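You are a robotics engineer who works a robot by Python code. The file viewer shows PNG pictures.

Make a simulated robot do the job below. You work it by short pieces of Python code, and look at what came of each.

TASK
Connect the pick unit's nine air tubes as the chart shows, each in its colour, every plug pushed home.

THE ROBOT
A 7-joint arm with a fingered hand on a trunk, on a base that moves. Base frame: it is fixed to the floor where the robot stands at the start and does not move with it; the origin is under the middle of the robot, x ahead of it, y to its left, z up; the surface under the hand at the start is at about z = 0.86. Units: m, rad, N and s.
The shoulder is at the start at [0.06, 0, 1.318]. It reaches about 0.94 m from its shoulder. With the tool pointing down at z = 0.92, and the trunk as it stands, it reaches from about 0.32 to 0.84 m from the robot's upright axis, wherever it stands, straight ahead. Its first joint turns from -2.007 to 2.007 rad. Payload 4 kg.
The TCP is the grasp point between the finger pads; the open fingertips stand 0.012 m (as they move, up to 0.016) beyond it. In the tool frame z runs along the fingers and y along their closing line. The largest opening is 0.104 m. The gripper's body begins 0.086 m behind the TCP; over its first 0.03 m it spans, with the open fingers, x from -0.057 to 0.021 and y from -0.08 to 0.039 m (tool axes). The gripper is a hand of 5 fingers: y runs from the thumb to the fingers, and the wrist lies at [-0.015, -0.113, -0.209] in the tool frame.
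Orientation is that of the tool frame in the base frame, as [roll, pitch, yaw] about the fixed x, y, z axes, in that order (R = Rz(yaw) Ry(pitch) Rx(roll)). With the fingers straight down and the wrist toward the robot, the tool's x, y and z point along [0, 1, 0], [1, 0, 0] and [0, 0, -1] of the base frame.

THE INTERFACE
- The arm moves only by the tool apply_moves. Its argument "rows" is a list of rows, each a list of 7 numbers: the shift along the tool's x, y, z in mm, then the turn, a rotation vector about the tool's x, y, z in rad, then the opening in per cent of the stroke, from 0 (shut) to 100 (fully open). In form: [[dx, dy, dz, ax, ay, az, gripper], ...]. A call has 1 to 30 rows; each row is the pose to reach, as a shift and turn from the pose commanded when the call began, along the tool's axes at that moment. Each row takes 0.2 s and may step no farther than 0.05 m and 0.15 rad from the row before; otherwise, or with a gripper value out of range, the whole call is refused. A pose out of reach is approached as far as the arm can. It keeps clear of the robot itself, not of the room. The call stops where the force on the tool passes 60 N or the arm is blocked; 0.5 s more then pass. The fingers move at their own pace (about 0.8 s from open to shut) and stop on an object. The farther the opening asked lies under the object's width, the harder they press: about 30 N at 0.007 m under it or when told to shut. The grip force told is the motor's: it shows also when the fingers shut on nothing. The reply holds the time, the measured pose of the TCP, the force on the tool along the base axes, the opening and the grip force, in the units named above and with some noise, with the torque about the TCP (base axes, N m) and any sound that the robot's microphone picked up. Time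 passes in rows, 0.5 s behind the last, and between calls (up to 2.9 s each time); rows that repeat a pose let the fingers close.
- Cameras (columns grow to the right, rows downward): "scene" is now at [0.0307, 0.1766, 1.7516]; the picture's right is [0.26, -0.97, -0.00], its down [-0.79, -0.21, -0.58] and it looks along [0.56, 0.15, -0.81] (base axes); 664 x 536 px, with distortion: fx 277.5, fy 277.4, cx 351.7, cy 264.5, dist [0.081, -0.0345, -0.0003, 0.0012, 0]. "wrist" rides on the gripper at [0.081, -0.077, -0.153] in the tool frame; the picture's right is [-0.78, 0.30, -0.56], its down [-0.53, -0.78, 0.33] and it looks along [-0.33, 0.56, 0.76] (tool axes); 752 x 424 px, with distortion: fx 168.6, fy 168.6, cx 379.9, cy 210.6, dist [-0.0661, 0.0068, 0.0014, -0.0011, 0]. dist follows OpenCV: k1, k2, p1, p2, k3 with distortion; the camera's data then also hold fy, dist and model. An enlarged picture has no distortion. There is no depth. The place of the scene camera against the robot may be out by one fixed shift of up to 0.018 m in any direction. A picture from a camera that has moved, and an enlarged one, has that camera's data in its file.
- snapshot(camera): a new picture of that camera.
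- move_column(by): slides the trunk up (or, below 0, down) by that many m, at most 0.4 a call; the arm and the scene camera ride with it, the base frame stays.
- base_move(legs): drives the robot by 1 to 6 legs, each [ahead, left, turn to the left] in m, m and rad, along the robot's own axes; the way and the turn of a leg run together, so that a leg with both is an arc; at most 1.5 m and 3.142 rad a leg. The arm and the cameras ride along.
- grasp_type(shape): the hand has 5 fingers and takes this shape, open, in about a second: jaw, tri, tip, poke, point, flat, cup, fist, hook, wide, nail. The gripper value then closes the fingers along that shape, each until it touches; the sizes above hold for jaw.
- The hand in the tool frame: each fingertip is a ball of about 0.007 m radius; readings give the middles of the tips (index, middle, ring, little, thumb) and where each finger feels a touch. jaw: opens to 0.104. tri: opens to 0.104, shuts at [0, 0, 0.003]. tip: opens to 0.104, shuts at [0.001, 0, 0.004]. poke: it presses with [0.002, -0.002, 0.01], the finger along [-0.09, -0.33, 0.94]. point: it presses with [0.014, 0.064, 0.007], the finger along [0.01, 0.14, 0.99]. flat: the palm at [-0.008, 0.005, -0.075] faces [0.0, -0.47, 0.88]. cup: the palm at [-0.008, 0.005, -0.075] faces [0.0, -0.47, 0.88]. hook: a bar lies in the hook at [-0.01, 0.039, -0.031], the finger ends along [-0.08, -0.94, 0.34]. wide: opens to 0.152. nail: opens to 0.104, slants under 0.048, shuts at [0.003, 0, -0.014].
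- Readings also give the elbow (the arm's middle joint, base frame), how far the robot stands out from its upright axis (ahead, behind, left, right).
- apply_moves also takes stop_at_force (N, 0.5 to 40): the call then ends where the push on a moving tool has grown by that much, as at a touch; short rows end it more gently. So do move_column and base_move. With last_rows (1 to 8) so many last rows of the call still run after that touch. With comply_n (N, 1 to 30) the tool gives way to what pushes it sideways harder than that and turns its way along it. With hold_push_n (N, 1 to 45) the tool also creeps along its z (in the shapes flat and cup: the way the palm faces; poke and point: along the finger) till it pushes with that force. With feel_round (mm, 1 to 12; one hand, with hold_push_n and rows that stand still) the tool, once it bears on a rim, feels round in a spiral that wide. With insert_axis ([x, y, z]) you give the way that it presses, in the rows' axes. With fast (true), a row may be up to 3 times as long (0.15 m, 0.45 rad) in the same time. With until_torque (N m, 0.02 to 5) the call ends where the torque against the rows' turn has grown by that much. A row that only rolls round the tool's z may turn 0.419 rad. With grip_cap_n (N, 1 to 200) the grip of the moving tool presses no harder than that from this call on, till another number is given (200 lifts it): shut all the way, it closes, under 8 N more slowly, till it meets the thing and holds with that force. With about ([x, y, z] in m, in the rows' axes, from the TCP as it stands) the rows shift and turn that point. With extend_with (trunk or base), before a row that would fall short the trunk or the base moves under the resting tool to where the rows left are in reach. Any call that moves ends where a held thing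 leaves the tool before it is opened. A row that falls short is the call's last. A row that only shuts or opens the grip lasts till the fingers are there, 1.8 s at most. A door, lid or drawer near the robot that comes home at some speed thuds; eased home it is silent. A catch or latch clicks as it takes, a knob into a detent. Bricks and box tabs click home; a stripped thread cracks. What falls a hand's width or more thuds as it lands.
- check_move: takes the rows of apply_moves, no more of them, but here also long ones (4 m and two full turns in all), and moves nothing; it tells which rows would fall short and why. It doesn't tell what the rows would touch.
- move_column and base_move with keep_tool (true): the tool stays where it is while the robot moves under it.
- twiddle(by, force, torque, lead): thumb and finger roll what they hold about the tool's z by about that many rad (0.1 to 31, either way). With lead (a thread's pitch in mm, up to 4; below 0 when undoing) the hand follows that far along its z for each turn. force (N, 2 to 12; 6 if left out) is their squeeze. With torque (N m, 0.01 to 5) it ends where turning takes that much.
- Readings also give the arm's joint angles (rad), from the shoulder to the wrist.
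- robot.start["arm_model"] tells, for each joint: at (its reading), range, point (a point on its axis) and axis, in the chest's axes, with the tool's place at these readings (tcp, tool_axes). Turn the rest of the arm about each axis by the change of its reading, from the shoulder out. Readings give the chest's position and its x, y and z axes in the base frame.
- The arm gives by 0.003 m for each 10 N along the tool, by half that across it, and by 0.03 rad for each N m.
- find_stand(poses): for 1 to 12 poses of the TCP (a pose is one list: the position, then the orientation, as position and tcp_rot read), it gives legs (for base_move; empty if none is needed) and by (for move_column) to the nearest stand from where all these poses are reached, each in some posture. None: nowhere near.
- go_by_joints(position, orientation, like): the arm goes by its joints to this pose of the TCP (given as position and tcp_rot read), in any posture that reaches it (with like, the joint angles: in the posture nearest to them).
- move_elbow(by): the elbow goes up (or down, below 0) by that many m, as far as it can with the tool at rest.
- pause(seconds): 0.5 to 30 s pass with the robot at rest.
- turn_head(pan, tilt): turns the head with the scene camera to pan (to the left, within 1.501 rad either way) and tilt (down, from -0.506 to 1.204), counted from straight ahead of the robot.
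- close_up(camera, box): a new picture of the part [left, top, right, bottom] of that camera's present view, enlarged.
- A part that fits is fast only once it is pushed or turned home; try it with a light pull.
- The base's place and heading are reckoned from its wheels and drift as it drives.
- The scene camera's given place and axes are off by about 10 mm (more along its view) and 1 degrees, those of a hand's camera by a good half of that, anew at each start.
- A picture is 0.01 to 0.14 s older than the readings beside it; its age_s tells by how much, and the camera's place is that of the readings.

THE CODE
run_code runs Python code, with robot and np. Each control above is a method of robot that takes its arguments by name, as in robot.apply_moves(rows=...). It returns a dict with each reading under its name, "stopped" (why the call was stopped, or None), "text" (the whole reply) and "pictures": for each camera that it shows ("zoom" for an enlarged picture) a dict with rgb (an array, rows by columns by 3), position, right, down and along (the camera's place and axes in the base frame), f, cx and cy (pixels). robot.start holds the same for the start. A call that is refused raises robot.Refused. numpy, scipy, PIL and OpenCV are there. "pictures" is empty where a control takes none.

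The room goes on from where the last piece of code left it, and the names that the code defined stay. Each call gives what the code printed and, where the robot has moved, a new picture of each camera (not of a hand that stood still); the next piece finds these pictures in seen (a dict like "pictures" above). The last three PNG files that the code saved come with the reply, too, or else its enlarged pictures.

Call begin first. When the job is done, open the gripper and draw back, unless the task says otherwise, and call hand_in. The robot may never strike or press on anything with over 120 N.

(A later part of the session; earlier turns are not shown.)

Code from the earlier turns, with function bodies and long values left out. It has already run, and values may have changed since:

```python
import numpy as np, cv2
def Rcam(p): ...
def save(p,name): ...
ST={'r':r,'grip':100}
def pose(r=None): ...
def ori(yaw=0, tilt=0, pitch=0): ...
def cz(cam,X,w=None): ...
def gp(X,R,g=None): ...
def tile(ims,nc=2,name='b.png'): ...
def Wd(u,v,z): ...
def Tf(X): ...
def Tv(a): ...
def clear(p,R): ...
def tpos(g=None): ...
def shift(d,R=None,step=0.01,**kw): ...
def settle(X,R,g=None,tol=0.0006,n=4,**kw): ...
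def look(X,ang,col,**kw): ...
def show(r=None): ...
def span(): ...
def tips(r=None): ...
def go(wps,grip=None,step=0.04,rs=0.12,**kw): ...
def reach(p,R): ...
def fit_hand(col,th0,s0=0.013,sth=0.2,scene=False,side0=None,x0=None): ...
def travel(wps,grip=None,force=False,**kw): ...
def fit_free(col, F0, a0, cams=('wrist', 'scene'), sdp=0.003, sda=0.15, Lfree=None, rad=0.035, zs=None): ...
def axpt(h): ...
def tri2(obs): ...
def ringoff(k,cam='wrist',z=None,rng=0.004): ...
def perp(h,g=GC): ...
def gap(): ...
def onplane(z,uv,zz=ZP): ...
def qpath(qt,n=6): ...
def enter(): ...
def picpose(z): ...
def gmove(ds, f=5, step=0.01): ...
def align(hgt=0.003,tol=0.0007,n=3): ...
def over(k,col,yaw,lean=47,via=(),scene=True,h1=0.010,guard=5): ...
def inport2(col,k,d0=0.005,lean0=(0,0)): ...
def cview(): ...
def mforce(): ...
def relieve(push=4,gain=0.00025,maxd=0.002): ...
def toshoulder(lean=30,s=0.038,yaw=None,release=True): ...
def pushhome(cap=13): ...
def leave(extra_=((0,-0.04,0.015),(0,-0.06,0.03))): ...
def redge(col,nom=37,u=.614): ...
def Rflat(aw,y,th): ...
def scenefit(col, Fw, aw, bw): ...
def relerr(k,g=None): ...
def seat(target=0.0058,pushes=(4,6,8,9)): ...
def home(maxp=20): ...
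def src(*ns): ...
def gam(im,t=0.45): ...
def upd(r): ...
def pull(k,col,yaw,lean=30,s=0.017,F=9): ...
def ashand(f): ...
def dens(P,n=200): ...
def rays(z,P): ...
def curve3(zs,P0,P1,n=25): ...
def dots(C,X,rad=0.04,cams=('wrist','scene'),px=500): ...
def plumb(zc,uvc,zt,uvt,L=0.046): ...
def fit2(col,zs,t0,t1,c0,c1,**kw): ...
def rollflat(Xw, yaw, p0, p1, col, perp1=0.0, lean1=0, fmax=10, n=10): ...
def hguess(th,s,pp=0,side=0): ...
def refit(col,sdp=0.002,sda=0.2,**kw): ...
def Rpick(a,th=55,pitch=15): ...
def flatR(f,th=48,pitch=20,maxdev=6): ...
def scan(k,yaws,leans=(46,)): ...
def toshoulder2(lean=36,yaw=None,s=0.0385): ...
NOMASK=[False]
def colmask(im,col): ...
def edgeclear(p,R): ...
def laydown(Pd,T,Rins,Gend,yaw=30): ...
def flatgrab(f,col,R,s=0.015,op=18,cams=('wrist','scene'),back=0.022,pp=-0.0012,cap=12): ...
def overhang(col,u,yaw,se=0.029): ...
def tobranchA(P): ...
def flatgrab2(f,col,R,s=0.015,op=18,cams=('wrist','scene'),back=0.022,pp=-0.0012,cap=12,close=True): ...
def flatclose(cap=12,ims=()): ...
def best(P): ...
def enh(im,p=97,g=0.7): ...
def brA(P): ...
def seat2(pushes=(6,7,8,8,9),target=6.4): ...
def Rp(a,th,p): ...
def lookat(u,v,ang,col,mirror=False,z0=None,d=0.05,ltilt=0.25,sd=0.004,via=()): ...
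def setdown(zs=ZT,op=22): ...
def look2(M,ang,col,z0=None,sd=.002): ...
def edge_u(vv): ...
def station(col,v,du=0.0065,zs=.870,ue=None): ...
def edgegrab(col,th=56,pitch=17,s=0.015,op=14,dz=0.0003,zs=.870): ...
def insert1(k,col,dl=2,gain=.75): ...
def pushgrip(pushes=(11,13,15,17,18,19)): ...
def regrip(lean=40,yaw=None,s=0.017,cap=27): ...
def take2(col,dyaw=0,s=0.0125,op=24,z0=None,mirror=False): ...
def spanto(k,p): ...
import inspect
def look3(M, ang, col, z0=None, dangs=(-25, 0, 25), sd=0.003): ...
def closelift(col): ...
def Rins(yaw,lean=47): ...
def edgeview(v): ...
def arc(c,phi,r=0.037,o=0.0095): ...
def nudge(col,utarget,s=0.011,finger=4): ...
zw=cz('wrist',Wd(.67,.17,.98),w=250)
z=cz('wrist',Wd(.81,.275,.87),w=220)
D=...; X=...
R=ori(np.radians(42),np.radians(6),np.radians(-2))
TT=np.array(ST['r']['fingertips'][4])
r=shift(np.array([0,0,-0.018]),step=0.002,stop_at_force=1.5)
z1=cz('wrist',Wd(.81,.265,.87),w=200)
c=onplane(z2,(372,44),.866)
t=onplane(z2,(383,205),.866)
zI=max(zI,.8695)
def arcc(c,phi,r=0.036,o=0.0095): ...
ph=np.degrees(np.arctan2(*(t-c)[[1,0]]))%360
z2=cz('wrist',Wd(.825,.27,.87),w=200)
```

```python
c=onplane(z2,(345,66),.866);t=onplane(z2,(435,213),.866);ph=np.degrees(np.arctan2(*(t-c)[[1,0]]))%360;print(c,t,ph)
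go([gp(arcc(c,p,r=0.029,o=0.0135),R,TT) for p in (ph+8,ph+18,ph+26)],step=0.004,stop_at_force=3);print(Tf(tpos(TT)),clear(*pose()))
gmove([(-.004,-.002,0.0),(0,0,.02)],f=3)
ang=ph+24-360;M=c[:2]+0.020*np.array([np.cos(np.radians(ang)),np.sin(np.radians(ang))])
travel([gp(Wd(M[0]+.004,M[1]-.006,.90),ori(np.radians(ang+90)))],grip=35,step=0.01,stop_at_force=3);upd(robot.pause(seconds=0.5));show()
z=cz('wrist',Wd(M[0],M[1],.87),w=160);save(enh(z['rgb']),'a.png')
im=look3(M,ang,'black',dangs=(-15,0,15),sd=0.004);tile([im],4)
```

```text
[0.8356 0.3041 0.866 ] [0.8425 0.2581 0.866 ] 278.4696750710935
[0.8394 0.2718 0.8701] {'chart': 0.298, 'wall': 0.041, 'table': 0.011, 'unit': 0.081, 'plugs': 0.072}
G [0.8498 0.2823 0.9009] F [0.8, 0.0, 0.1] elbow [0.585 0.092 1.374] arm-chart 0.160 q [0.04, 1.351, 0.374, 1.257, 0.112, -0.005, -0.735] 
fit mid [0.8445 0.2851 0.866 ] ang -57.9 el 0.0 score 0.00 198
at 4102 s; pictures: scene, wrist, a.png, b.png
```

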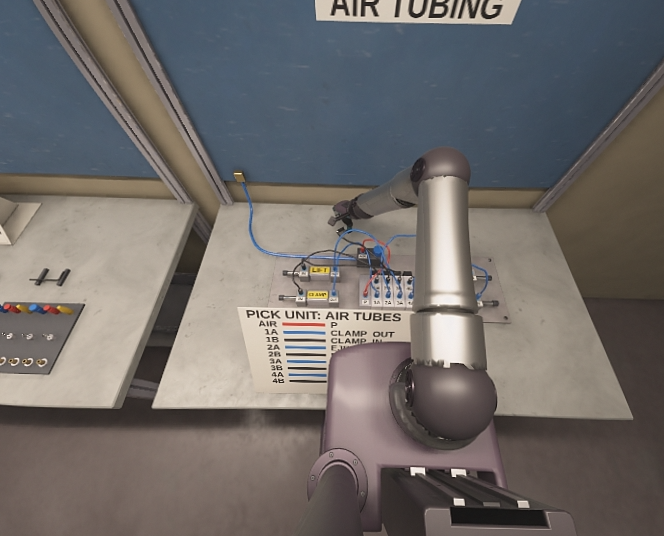

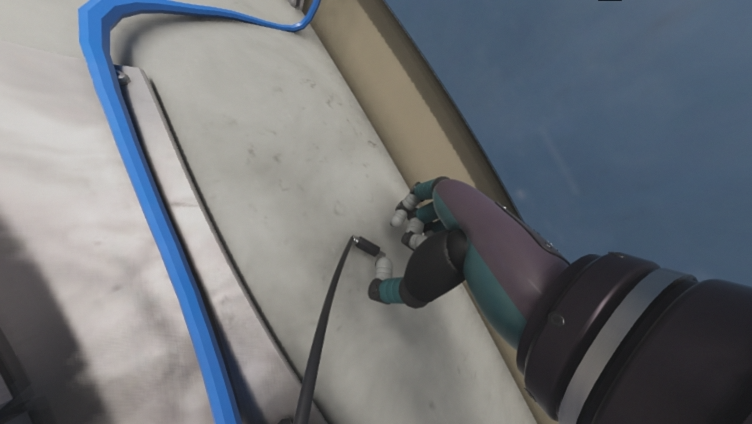

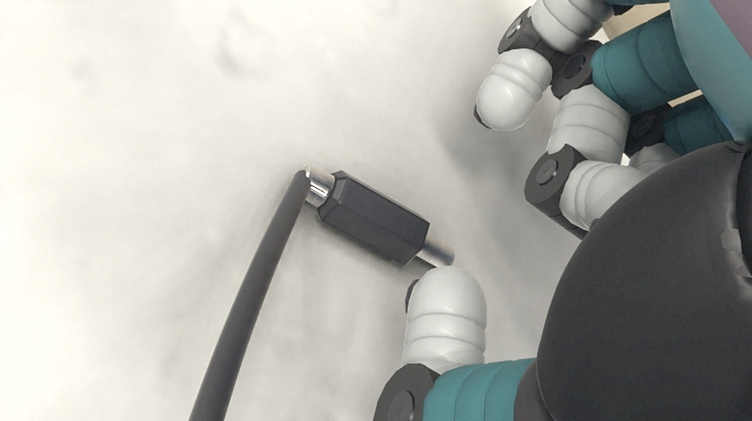

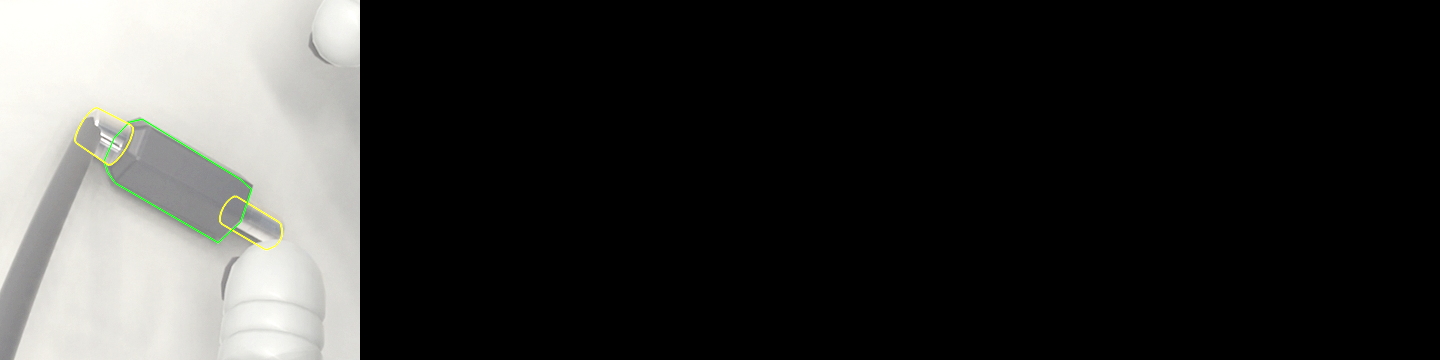

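```python
take2('black',dyaw=3,s=0.012,op=22);O=axpt(ST['h']);tips();show()
W=[gp(Wd(.85,.275,.95),ori(np.radians(50)),O),gp(Wd(.85,.22,1.08),ori(np.radians(70)),O),gp(Wd(.83,.13,1.16),ori(np.radians(65)),O)]
print([spanto('B2',p) for p in W],[clear(*p)['wall'] for p in W],[round(reach(*p),3) for p in W])
if span():
    travel(W,step=0.01,stop_at_force=2.5);tips();show()
    zs=cz('scene',Wd(.69,.15,1.02),w=135);zw=cz('wrist',Wd(.68,.17,1.0),w=330);save(zs['rgb'],'a.png');save(enh(zw['rgb']),'c.png')
```

```text
fit mid [0.8473 0.285  0.866 ] ang -55.8 el 0.0 score 0.00 148
moved [ 2.8 -0.1  0. ]
w 0.0091 gf 5.1 F [-1.1, 1.0, 2.6] i [2.3, 10.9, -14.8] t [3.5, -12.8, -16.8] touch [3.3, 7.0, -11.7] [2.9, -8.4, -13.1] 
G-C [ 0.4 -0.5  1.6]
w 0.0073 gf 4.9 F [0.1, 1.0, 0.5] i [3.5, 9.7, -13.6] t [2.9, -13.1, -15.2] touch [3.5, 5.2, -12.1] [2.7, -8.1, -13.2] 
w 0.0071 gf 8.3 F [-0.4, 0.0, 0.5] i [4.1, 9.7, -14.2] t [1.9, -12.7, -14.8] touch [0.5, 4.9, -10.0] [2.4, -8.3, -10.1] 
hand fit: s 11.0 theta 98.7 side 0.3 roll 29.3 off [-0.8 -0.6  4.9] tip [-20.5  -2.  -13.1] score 463 spread 0.3mm 
[ 0.0048  0.0115 -0.0006]
w 0.0071 gf 8.3 F [-0.4, 0.0, 0.5] i [4.1, 9.7, -14.2] t [1.9, -12.7, -14.8] touch [0.5, 4.9, -10.0] [2.4, -8.3, -10.1] 
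G [0.848  0.2856 0.8797] F [-0.4, 0.0, 0.5] elbow [0.589 0.082 1.352] arm-chart 0.150 q [0.068, 1.415, 0.422, 1.215, 0.054, 0.007, -0.777] 
[0.29, 0.296, 0.31] [0.055, 0.053, 0.073] [np.float64(0.573), np.float64(0.585), np.float64(0.565)]
w 0.0059 gf 8.1 F [0.8, -0.7, -0.1] i [4.0, 8.5, -12.0] t [3.0, -13.1, -14.7] touch [1.7, 4.0, -10.1] [1.8, -7.6, -9.7] 
G [0.8304 0.1314 1.1643] F [0.8, -0.7, -0.1] elbow [ 0.482 -0.063  1.493] arm-chart 0.204 q [0.607, 0.984, 0.831, 1.278, -0.061, 0.846, -1.239]
at 4130 s; pictures: scene, wrist, b.png, a.png, c.png
```

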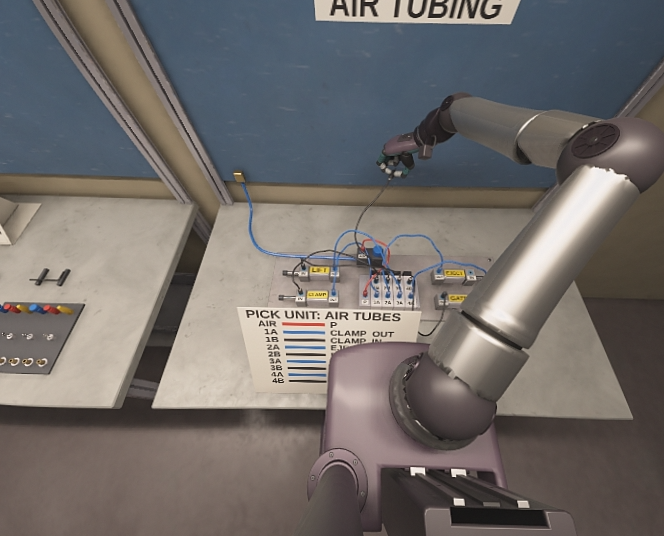

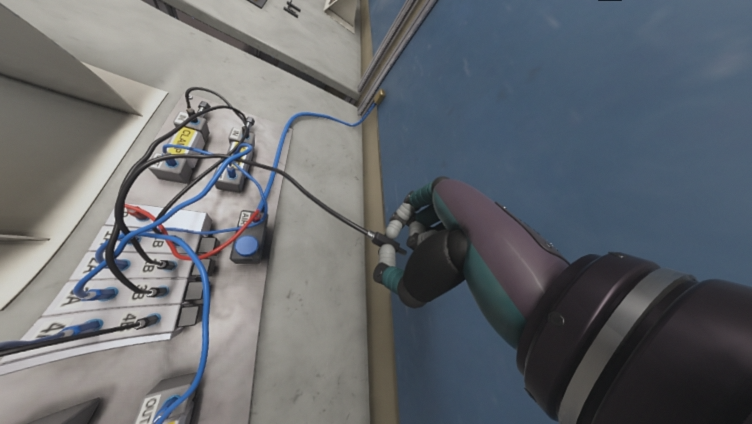

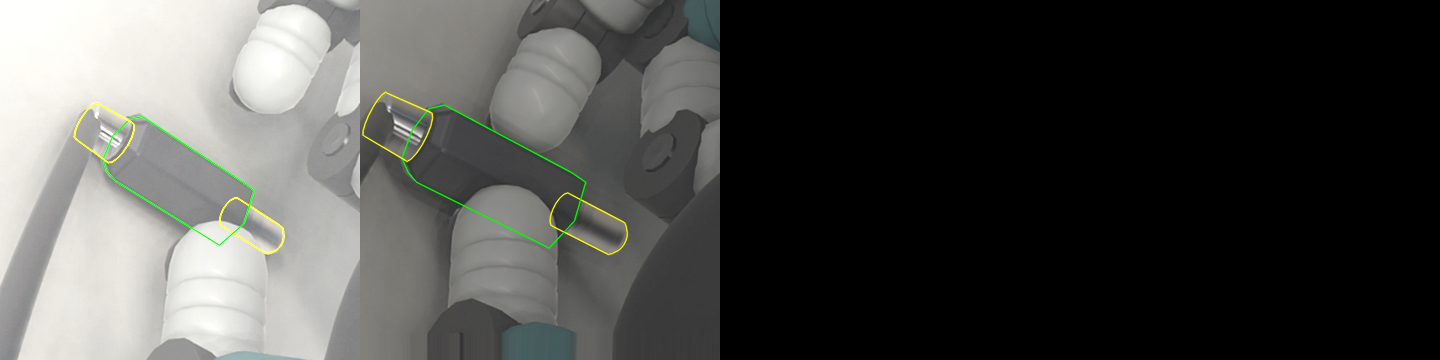

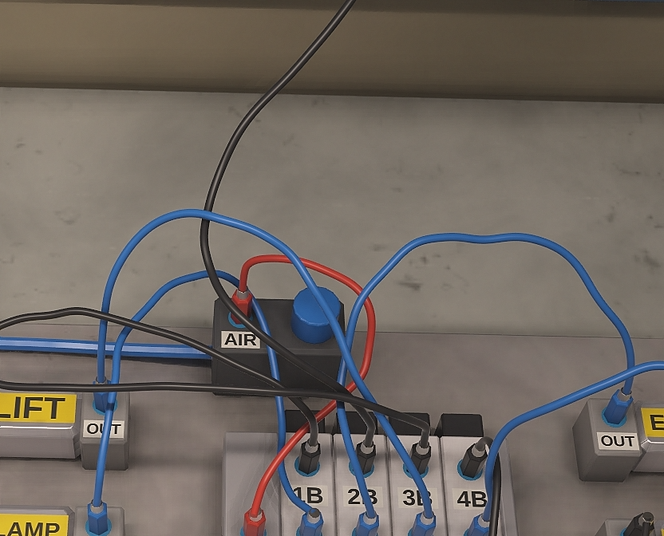

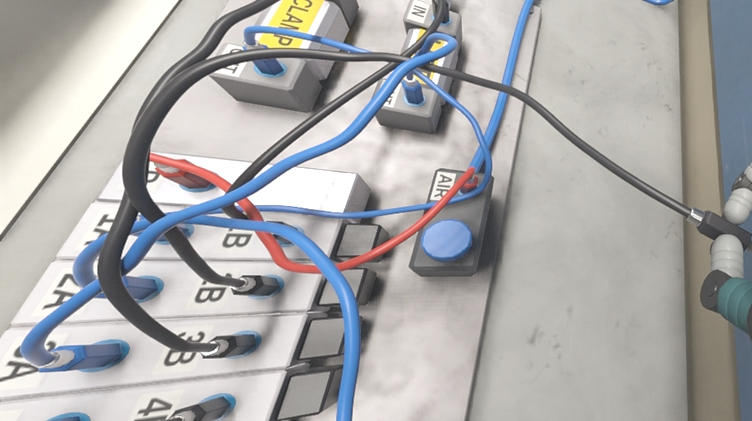

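```python
W=[gp(Wd(.81,.02,1.17),ori(np.radians(45)),O),gp(Wd(.75,-.10,1.15),ori(np.radians(20)),O),gp(Wd(.68,-.18,1.09),ori(np.radians(5)),O)]
print([spanto('B2',p) for p in W],[clear(*p)['plugs'] for p in W])
travel(W,step=0.01,stop_at_force=2);tips();show()
zs=cz('scene',Wd(.66,.03,1.0),w=150);zw=cz('wrist',Wd(.65,.06,1.0),w=330);save(zs['rgb'],'a.png');save(enh(zw['rgb']),'c.png')
```

```text
[0.321, 0.336, 0.345] [0.26, 0.22, 0.165]
w 0.0058 gf 8.0 F [0.3, 0.2, 0.7] i [4.1, 8.5, -13.2] t [3.4, -12.7, -14.8] touch [2.1, 5.2, -9.8] [2.4, -7.3, -9.8] 
G [ 0.6812 -0.1787  1.0952] F [0.3, 0.2, 0.7] elbow [ 0.321 -0.145  1.533] arm-chart 0.208 q [1.257, 0.84, 0.672, 1.749, 0.131, 0.267, -1.073]
at 4149 s; pictures: scene, wrist, a.png, c.png
```

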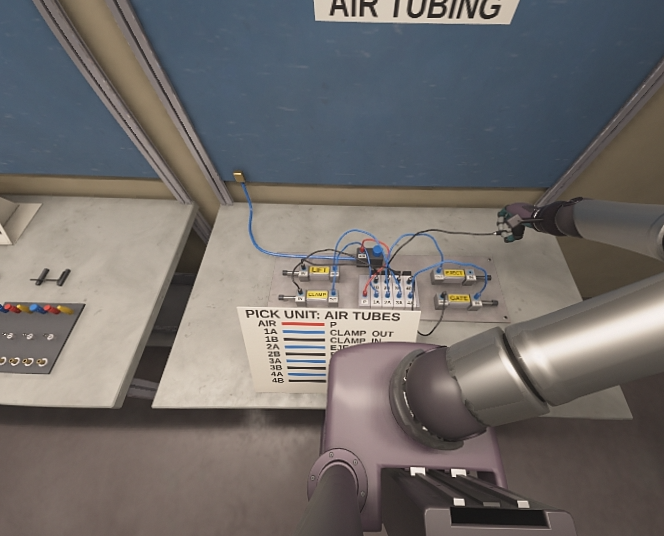

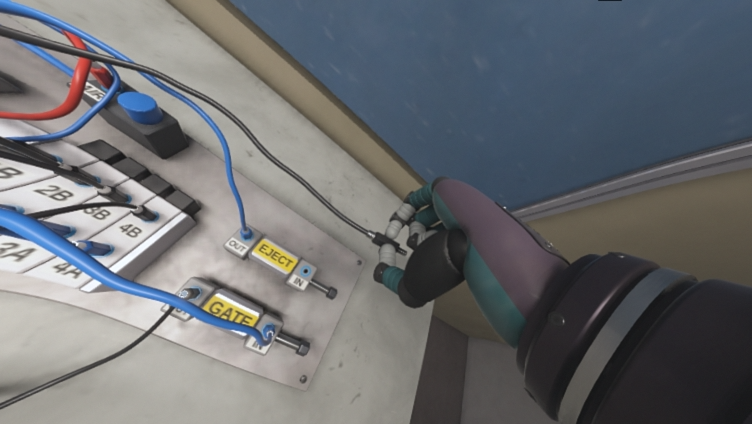

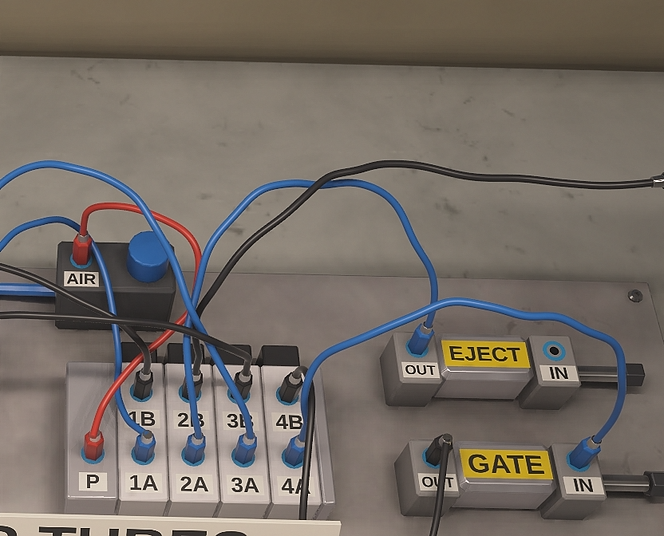

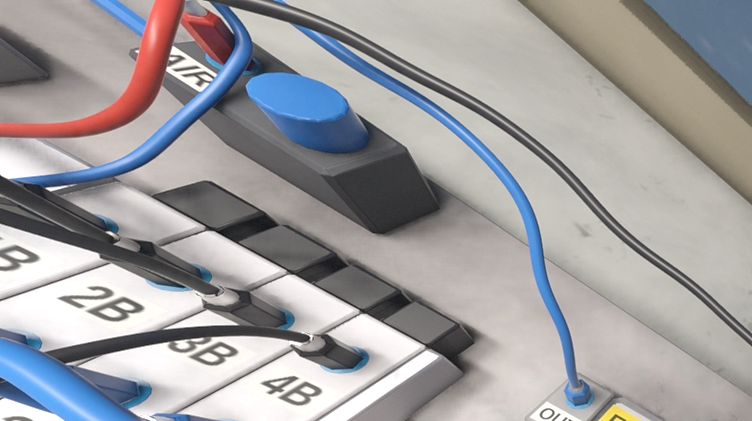

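```python
W=[gp(Wd(.675,-.205,1.0),ori(0),O),gp(Wd(.71,-.20,.94),ori(0),O),gp(Wd(.73,-.19,.905),ori(0),O)]
print([spanto('B2',p) for p in W],[clear(*p) for p in W])
for P in W:
    travel([P],step=0.007,stop_at_force=1.8);tips()
show()
NOMASK[0]=True
try: h=fit_hand('black',ST['h']['th'],s0=ST['h']['s'])
finally: NOMASK[0]=False
ST['h']=h;O=axpt(h);tile([enh(h['im'])],4)
zs=cz('scene',Wd(.66,0.0,.98),w=150);save(zs['rgb'],'a.png')
```

```text
[0.342, 0.344, 0.344] [{'chart': 0.219, 'wall': 0.234, 'table': 0.139, 'unit': 0.09, 'plugs': 0.101}, {'chart': 0.237, 'wall': 0.199, 'table': 0.079, 'unit': 0.041, 'plugs': 0.107}, {'chart': 0.25, 'wall': 0.179, 'table': 0.044, 'unit': 0.03, 'plugs': 0.087}]
w 0.0055 gf 7.6 F [0.0, 0.6, -0.6] i [3.4, 8.3, -14.8] t [3.4, -12.7, -14.8] touch [1.8, 3.9, -9.1] [2.7, -8.0, -9.9] 
w 0.0055 gf 8.0 F [0.0, -0.1, -0.3] i [3.4, 8.3, -14.8] t [3.4, -12.7, -14.8] touch [2.4, 3.8, -8.6] [3.0, -8.6, -11.0] 
w 0.0055 gf 7.4 F [0.2, -0.4, 0.2] i [3.4, 8.3, -14.8] t [3.4, -12.7, -14.8] touch [0.8, 4.3, -9.4] [2.9, -7.8, -10.2] 
G [ 0.7327 -0.1899  0.9095] F [0.2, -0.4, 0.2] elbow [ 0.402 -0.197  1.381] arm-chart 0.198 q [1.08, 1.332, 0.562, 1.45, 0.065, 0.03, -1.101] 
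hand fit: s 11.1 theta 100.6 side -3.0 roll 38.0 off [-1.1 -0.6  6. ] tip [-20.4  -4.  -13.1] score 233 spread 1.0mm
at 4159 s; pictures: scene, wrist, b.png, a.png
```

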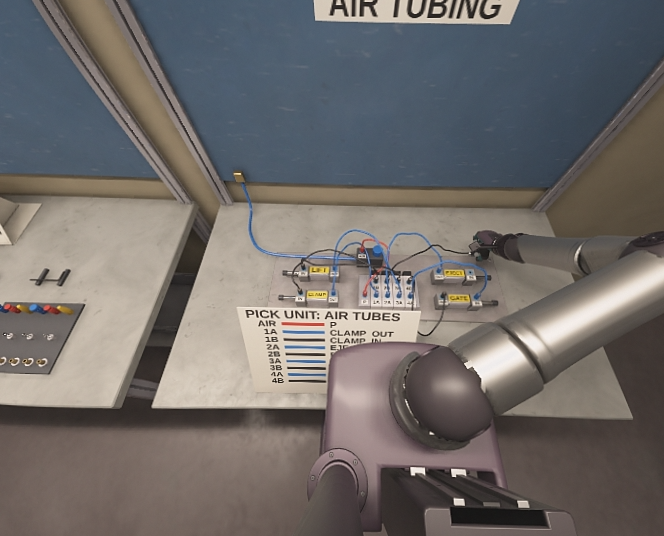

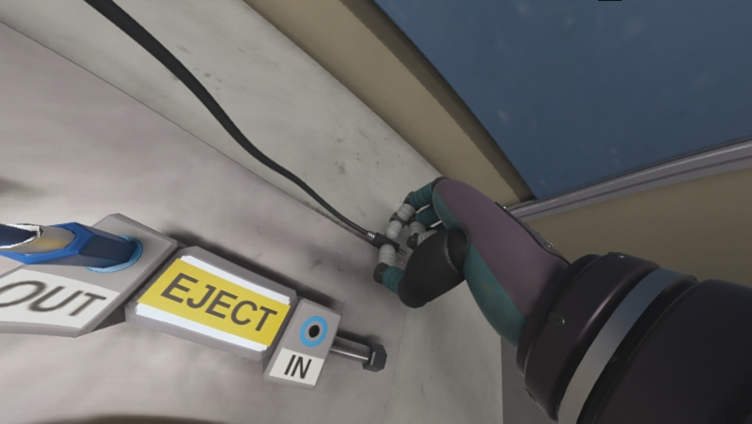

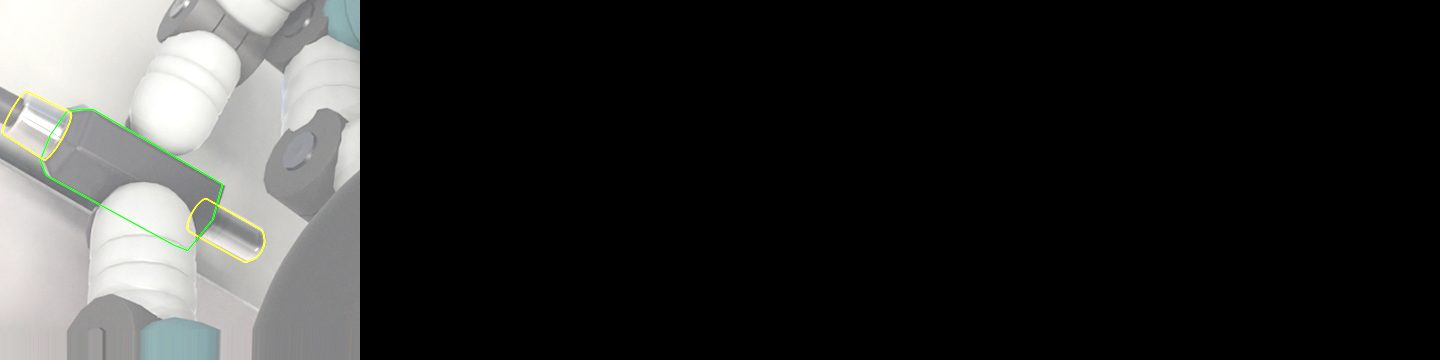

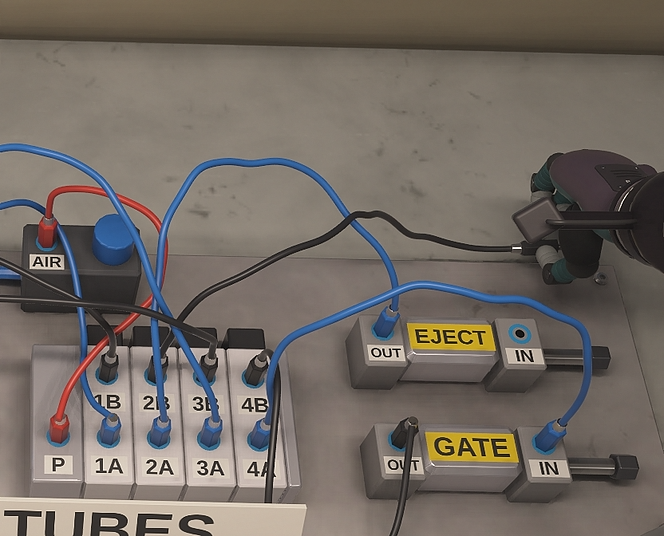

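```python
station('black',-.19,ue=.7358,du=0.0055);edgeview(-.19)
```

```text
edge u 0.7358
stopped in row 6: th [ 0.8 -2.  -0. ]
fit mid [ 0.7308 -0.1892  0.876 ] ang -95.8 el 0.0 score 0.00 -48
edge u 0.7358
at 4169 s; pictures: scene, wrist, b.png, a.png
```

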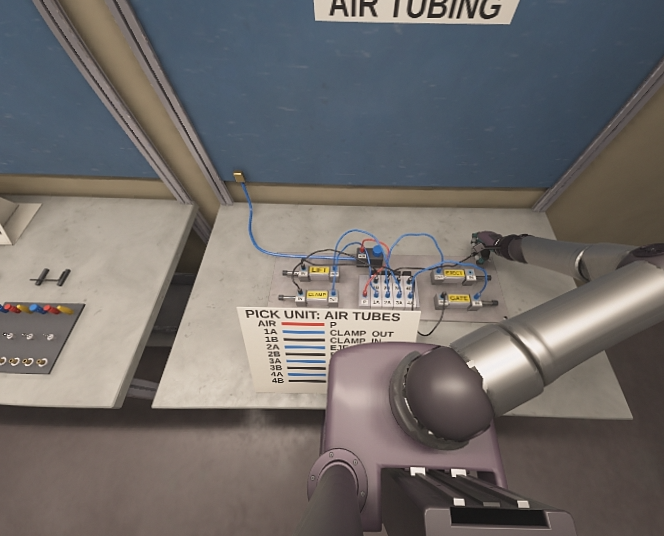

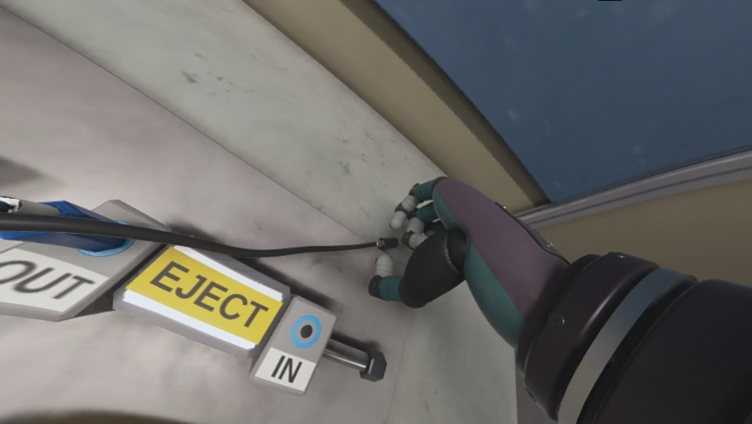

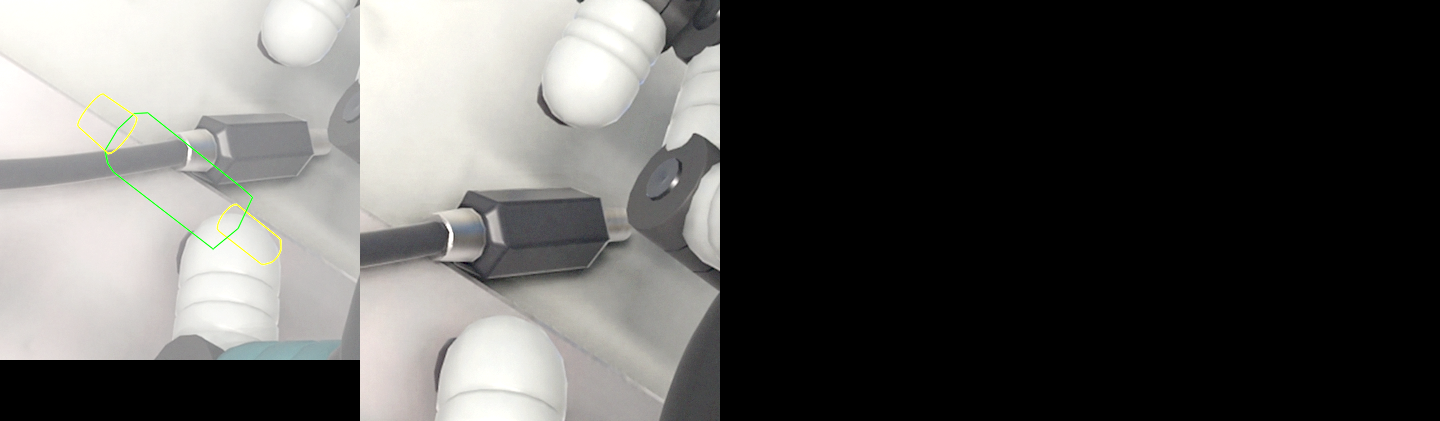

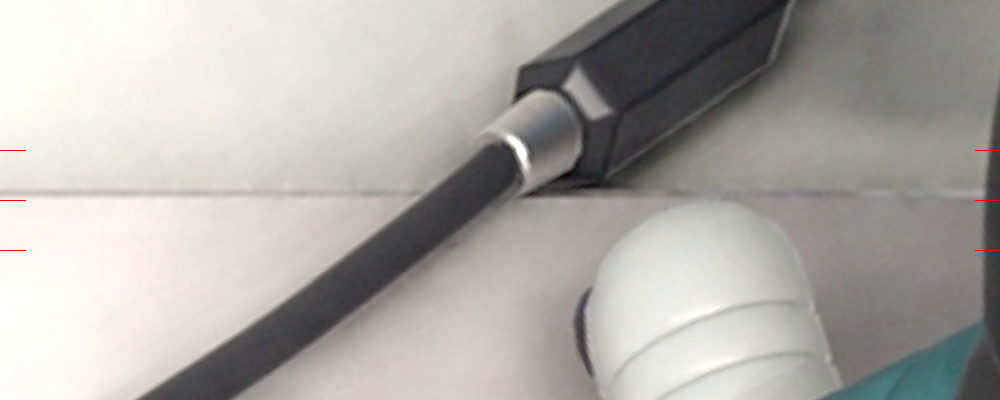

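```python
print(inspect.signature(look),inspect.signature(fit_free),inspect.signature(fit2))
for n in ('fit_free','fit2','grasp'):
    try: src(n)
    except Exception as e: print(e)
z1=cz('wrist',Wd(.745,-.205,.872),w=126)
travel([gp(Wd(.748,-.208,.905),ori(np.radians(38)))],grip=35,step=0.008,stop_at_force=3);upd(robot.pause(seconds=0.5));show()
z2=cz('wrist',Wd(.745,-.205,.872),w=126);zs=cz('scene',Wd(.70,-.12,.9),w=112)
save(enh(z1['rgb']),'a.png');save(enh(z2['rgb']),'b.png');save(zs['rgb'],'c.png')
```

```text
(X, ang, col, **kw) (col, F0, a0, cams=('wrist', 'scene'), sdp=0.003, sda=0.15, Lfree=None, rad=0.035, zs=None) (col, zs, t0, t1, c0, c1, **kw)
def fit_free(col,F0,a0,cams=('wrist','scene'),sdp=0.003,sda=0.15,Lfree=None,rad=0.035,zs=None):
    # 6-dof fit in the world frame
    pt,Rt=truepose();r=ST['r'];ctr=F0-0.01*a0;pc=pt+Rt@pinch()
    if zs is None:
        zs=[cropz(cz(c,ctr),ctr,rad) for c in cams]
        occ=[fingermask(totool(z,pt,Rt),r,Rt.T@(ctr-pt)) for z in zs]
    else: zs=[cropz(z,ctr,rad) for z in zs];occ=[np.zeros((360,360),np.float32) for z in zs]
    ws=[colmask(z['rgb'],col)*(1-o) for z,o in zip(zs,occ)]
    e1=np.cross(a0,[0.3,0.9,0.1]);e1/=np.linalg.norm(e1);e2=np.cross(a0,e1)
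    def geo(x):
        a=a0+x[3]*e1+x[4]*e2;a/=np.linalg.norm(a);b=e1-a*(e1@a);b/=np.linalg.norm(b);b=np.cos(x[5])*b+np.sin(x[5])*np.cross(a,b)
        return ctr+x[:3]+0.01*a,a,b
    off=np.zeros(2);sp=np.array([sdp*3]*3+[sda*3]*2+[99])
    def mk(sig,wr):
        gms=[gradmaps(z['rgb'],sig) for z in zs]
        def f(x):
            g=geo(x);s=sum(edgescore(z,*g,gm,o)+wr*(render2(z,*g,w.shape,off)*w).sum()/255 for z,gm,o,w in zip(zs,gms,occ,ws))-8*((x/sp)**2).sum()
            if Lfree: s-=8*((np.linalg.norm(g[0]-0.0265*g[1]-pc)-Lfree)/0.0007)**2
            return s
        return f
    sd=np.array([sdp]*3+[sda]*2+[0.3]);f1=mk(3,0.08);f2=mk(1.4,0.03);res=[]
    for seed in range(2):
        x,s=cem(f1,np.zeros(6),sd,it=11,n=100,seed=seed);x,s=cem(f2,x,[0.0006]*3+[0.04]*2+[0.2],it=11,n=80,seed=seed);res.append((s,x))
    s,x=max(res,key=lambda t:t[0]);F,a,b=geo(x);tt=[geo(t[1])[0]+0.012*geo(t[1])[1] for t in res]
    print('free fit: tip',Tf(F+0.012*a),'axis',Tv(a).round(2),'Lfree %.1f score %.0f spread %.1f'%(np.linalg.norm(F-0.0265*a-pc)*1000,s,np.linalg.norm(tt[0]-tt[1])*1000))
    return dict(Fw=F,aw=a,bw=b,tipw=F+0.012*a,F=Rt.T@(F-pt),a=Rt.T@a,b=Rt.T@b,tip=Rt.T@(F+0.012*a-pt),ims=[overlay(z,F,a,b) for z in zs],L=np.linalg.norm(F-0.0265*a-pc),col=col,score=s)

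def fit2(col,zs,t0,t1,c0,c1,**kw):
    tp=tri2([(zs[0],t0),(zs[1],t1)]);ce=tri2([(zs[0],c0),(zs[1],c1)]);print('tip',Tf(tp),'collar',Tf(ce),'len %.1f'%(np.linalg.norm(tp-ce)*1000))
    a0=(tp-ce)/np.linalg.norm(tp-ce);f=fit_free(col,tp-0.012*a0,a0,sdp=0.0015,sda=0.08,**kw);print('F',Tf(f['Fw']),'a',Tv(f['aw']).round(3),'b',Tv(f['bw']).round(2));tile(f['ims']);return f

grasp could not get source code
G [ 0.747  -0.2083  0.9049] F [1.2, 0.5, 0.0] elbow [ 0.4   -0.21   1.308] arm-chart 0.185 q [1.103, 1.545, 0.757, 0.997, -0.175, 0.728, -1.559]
at 4171 s; pictures: scene, wrist, a.png, b.png, c.png
```

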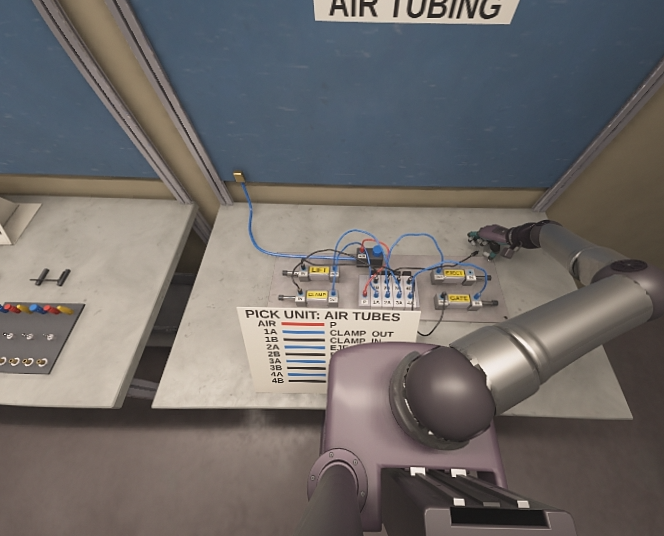

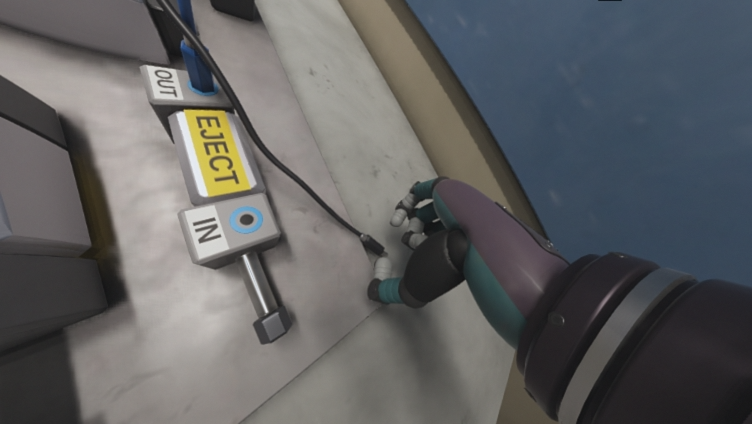

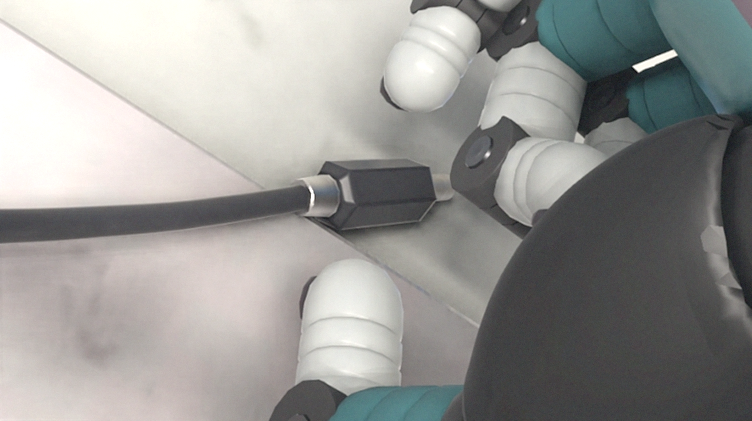

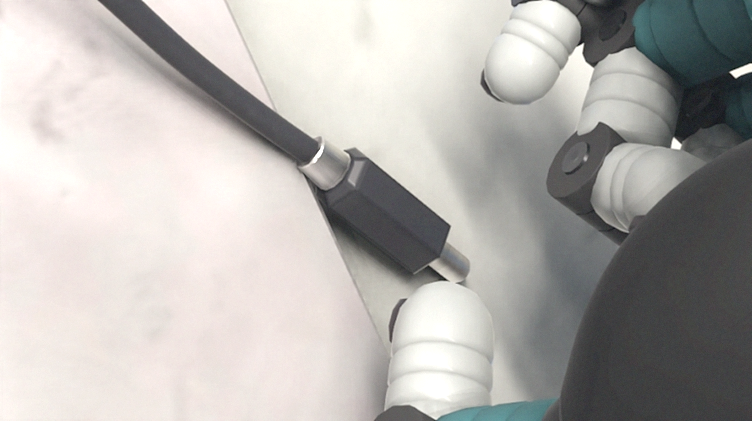

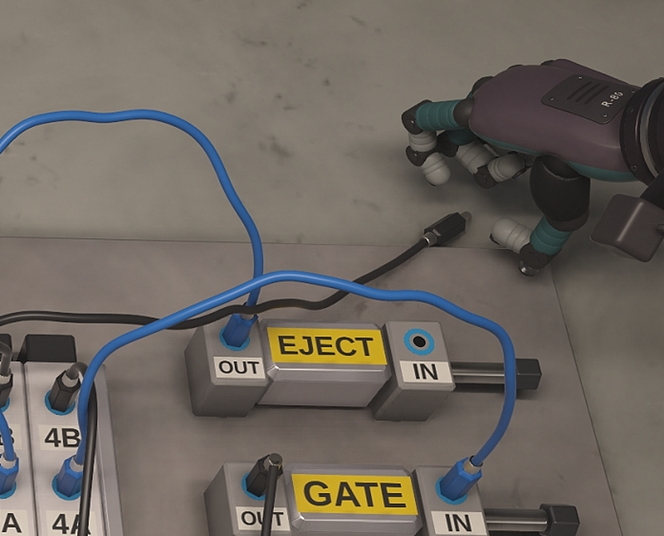

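```python
for z_ in (z1,z2,zs): z_['Rc']=Rcam(z_)
NOMASK[0]=True
try: f=fit2('black',(z2,zs),(466,272),(469,214),(310,153),(427,238))
finally: NOMASK[0]=False
print(Tf(tri2([(z1,(306,197)),(z2,(310,153))])))
tile([enh(i) for i in f['ims']],4)
F,a,b=f['Fw'],f['aw'],f['bw'];hz=np.cross([0,0,1.],a);hz/=np.linalg.norm(hz);up=np.cross(a,hz)
print('el %.1f ang %.1f roll of b %.1f'%(np.degrees(np.arcsin(a[2])),np.degrees(np.arctan2(*Tv(a)[[1,0]])),np.degrees(np.arctan2(b@up,b@hz))),[Tf(F-s*a).round(4).tolist() for s in (0.01,0.015,0.02)])
Fs,as_,bs=ST['lk'];hz0=np.cross([0,0,1.],as_);print('flat-lying reference b',bs@[0,0,1.],bs@hz0)
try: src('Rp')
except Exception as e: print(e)
```

```text
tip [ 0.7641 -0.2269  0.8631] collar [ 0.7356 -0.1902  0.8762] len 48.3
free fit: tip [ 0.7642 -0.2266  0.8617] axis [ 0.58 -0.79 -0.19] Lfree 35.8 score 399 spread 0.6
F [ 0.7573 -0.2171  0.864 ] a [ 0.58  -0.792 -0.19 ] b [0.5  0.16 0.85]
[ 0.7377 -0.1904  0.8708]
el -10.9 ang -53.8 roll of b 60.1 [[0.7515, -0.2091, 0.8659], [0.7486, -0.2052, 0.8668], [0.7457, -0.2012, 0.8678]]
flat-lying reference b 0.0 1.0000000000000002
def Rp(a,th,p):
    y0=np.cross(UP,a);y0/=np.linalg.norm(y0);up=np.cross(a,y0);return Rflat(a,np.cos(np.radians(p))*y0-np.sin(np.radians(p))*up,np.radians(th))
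at 4171 s; pictures: b.png
```

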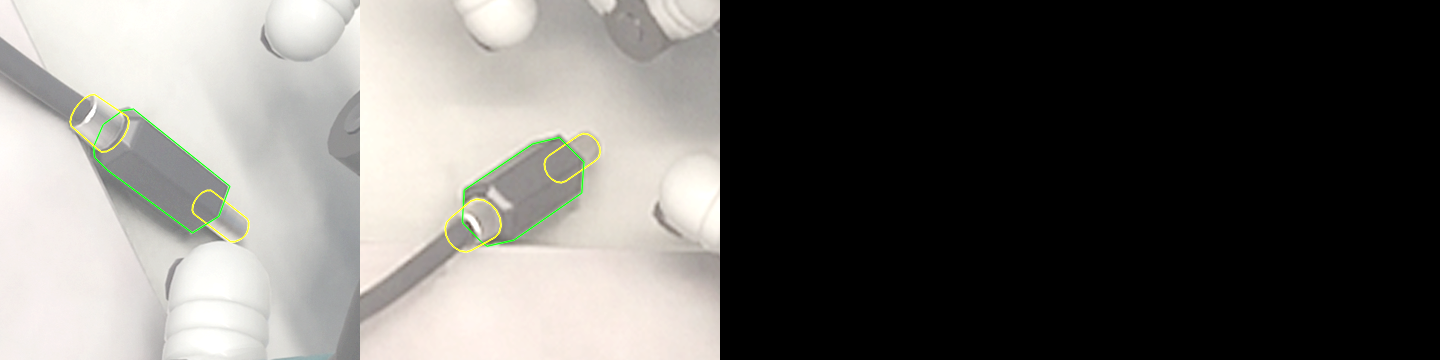

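```python
gmove([(0,0,.02)],f=3)
r=upd(robot.move_column(by=-0.08,keep_tool=True));print(r['stopped'],r['chest position']);show()
R=ori(np.radians(66),0,np.radians(-2));TT=np.array(ST['r']['fingertips'][4]);print(TT)
c=np.array([.7365,-.190])
for uv in [(.754,-.241),(.7548,-.227),(.775,-.205)]:
    P=gp(Wd(uv[0],uv[1],.869),R,TT);print(uv,clear(*P),round(reach(*P),3))
travel([gp(Wd(.756,-.243,.90),R,TT)],step=0.01,stop_at_force=2.5)
settle(Wd(.755,-.242,.883),R,g=TT,stop_at_force=2.5,n=2)
r=shift(np.array([0,0,-0.017]),step=0.002,stop_at_force=1.5);print((r['stopped'] or '')[:20],Tf(tpos(TT)))
z1=cz('wrist',Wd(.752,-.215,.868),w=150);save(enh(z1['rgb']),'a.png');show()
```

```text
None [0.1044, 0.1839, 1.2185]
G [ 0.7458 -0.2087  0.9244] F [0.2, 0.6, 0.0] elbow [ 0.384 -0.206  1.303] arm-chart 0.146 q [1.141, 1.325, 0.773, 1.136, -0.138, 0.782, -1.468] 
[ 0.0019 -0.0264 -0.0156]
(0.754, -0.241) {'chart': 0.379, 'wall': 0.141, 'table': 0.004, 'unit': 0.003, 'plugs': 0.124} 0.674
(0.7548, -0.227) {'chart': 0.368, 'wall': 0.14, 'table': 0.004, 'unit': 0.004, 'plugs': 0.116} 0.666
(0.775, -0.205) {'chart': 0.362, 'wall': 0.12, 'table': 0.004, 'unit': 0.024, 'plugs': 0.118} 0.667
stopped in row 9: th [ 0.7567 -0.2425  0.8692]
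G [ 0.7657 -0.219   0.8679] F [0.3, -0.2, -0.5] elbow [ 0.454 -0.176  1.197] arm-chart 0.104 q [0.923, 1.632, 0.815, 0.52, -0.211, 1.318, -1.904] stopped in row 9: the force on the tool changed by as much as was asked; the commanded pose now lies on the row's line, as far along as the tool got
at 4180 s; pictures: scene, wrist, a.png
```

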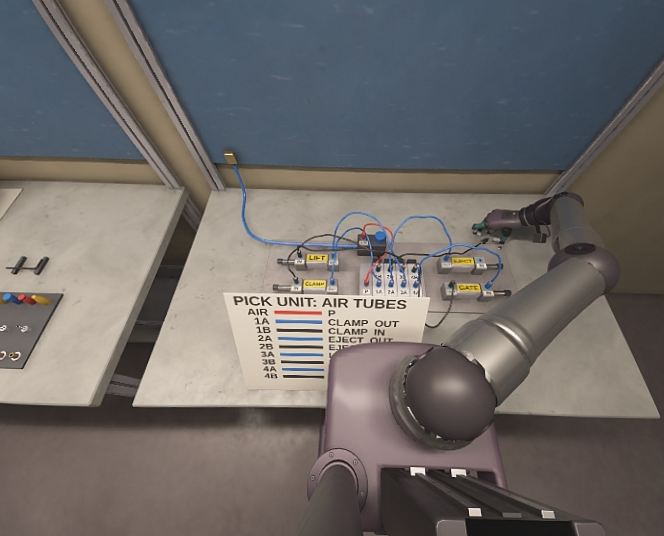

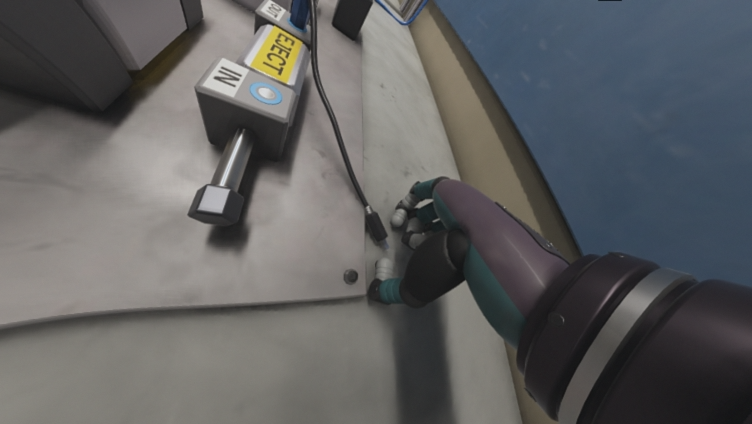

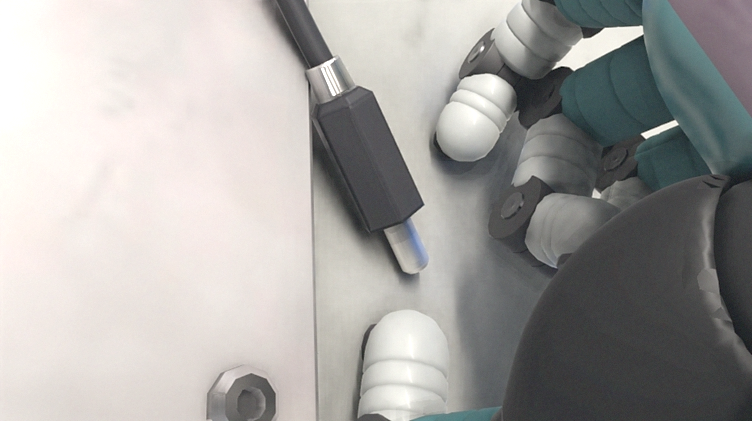

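```python
t=onplane(z1,(416,273),.863);c=onplane(z1,(322,62),.872);print(t,c,onplane(z1,(314,250),.870));ph=np.degrees(np.arctan2(*(t-c)[[1,0]]));print(ph)
zI=tpos(TT)[2]+0.0006
r=go([gp(Wd(.7515,-.238,zI),R,TT),gp(arcc(c,ph-1,r=0.040,o=0.0095),R,TT)],step=0.003,stop_at_force=2.5);print(Tf(tpos(TT)),ST['r']['stopped'])
z1=cz('wrist',Wd(.755,-.21,.868),w=150);save(enh(z1['rgb']),'a.png')
if not ST['r']['stopped']:
    go([gp(arcc(c,p,r=0.039,o=0.0095),R,TT) for p in (ph+12,ph+24,ph+36)],step=0.003,stop_at_force=2.5);print(Tf(tpos(TT)),ST['r']['stopped'])
    z2=cz('wrist',Wd(.76,-.20,.868),w=150);save(enh(z2['rgb']),'b.png')
```

```text
[ 0.7653 -0.2264  0.863 ] [ 0.7387 -0.1882  0.872 ] [ 0.7371 -0.2252  0.87  ]
-55.19019610571935
[ 0.7532 -0.2262  0.8705] None
[ 0.7722 -0.2088  0.8699] None
at 4185 s; pictures: scene, wrist, a.png, b.png
```

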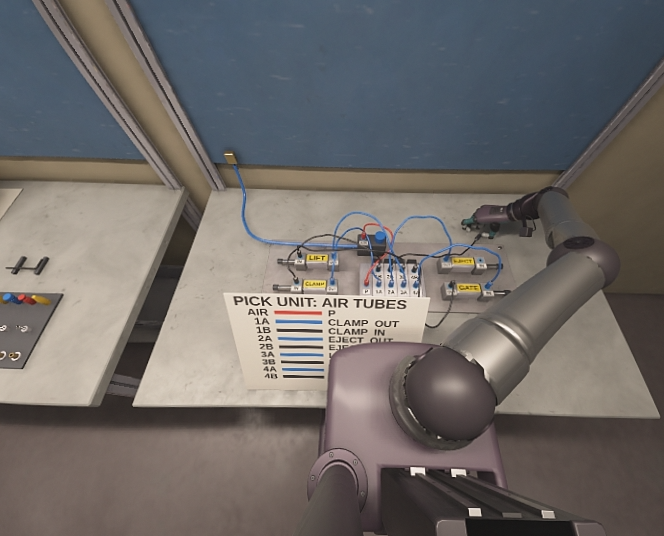

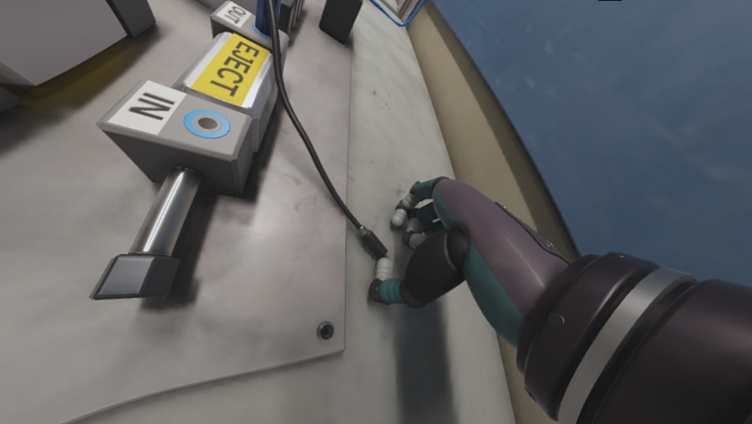

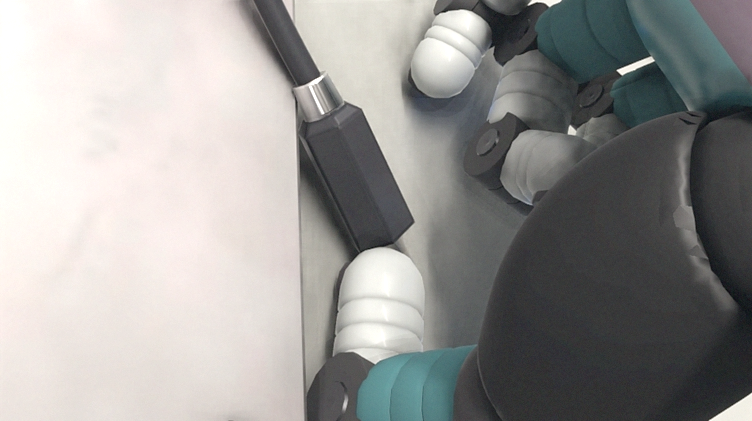

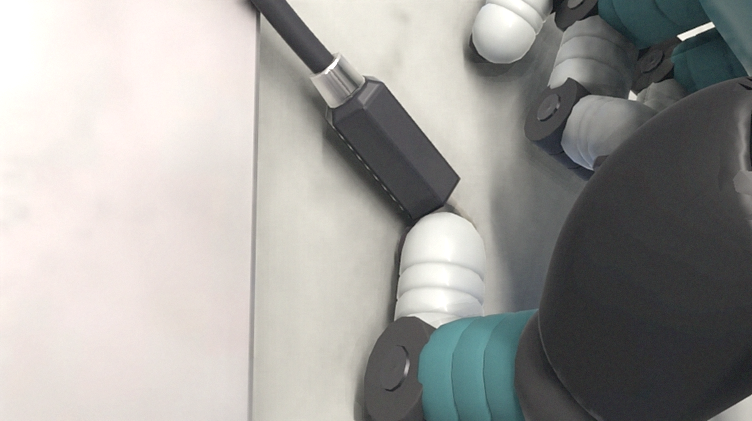

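```python
go([gp(Wd(.779,-.203,zI),R,TT)],step=0.003,stop_at_force=2.5)
gmove([(0,-.005,0.0),(0,0,.02)],f=3)
travel([gp(Wd(.768,-.192,.90),ori(np.radians(60)))],grip=35,step=0.01,stop_at_force=3);upd(robot.pause(seconds=0.5));show()
z=cz('wrist',Wd(.765,-.19,.868),w=150);save(enh(z['rgb']),'a.png');zs=cz('scene',Wd(.765,-.19,.868),w=112);save(zs['rgb'],'c.png')
im=look3((.768,-.187),-35,'black',dangs=(-12,0,12),sd=0.004);tile([im],4)
```

```text
G [ 0.7671 -0.1923  0.9001] F [0.9, 0.2, -0.6] elbow [ 0.433 -0.189  1.252] arm-chart 0.124 q [0.993, 1.475, 0.796, 0.829, -0.19, 1.11, -1.758] 
fit mid [ 0.7677 -0.1843  0.866 ] ang -42.5 el 0.0 score 0.00 168
at 4190 s; pictures: scene, wrist, a.png, c.png, b.png
```

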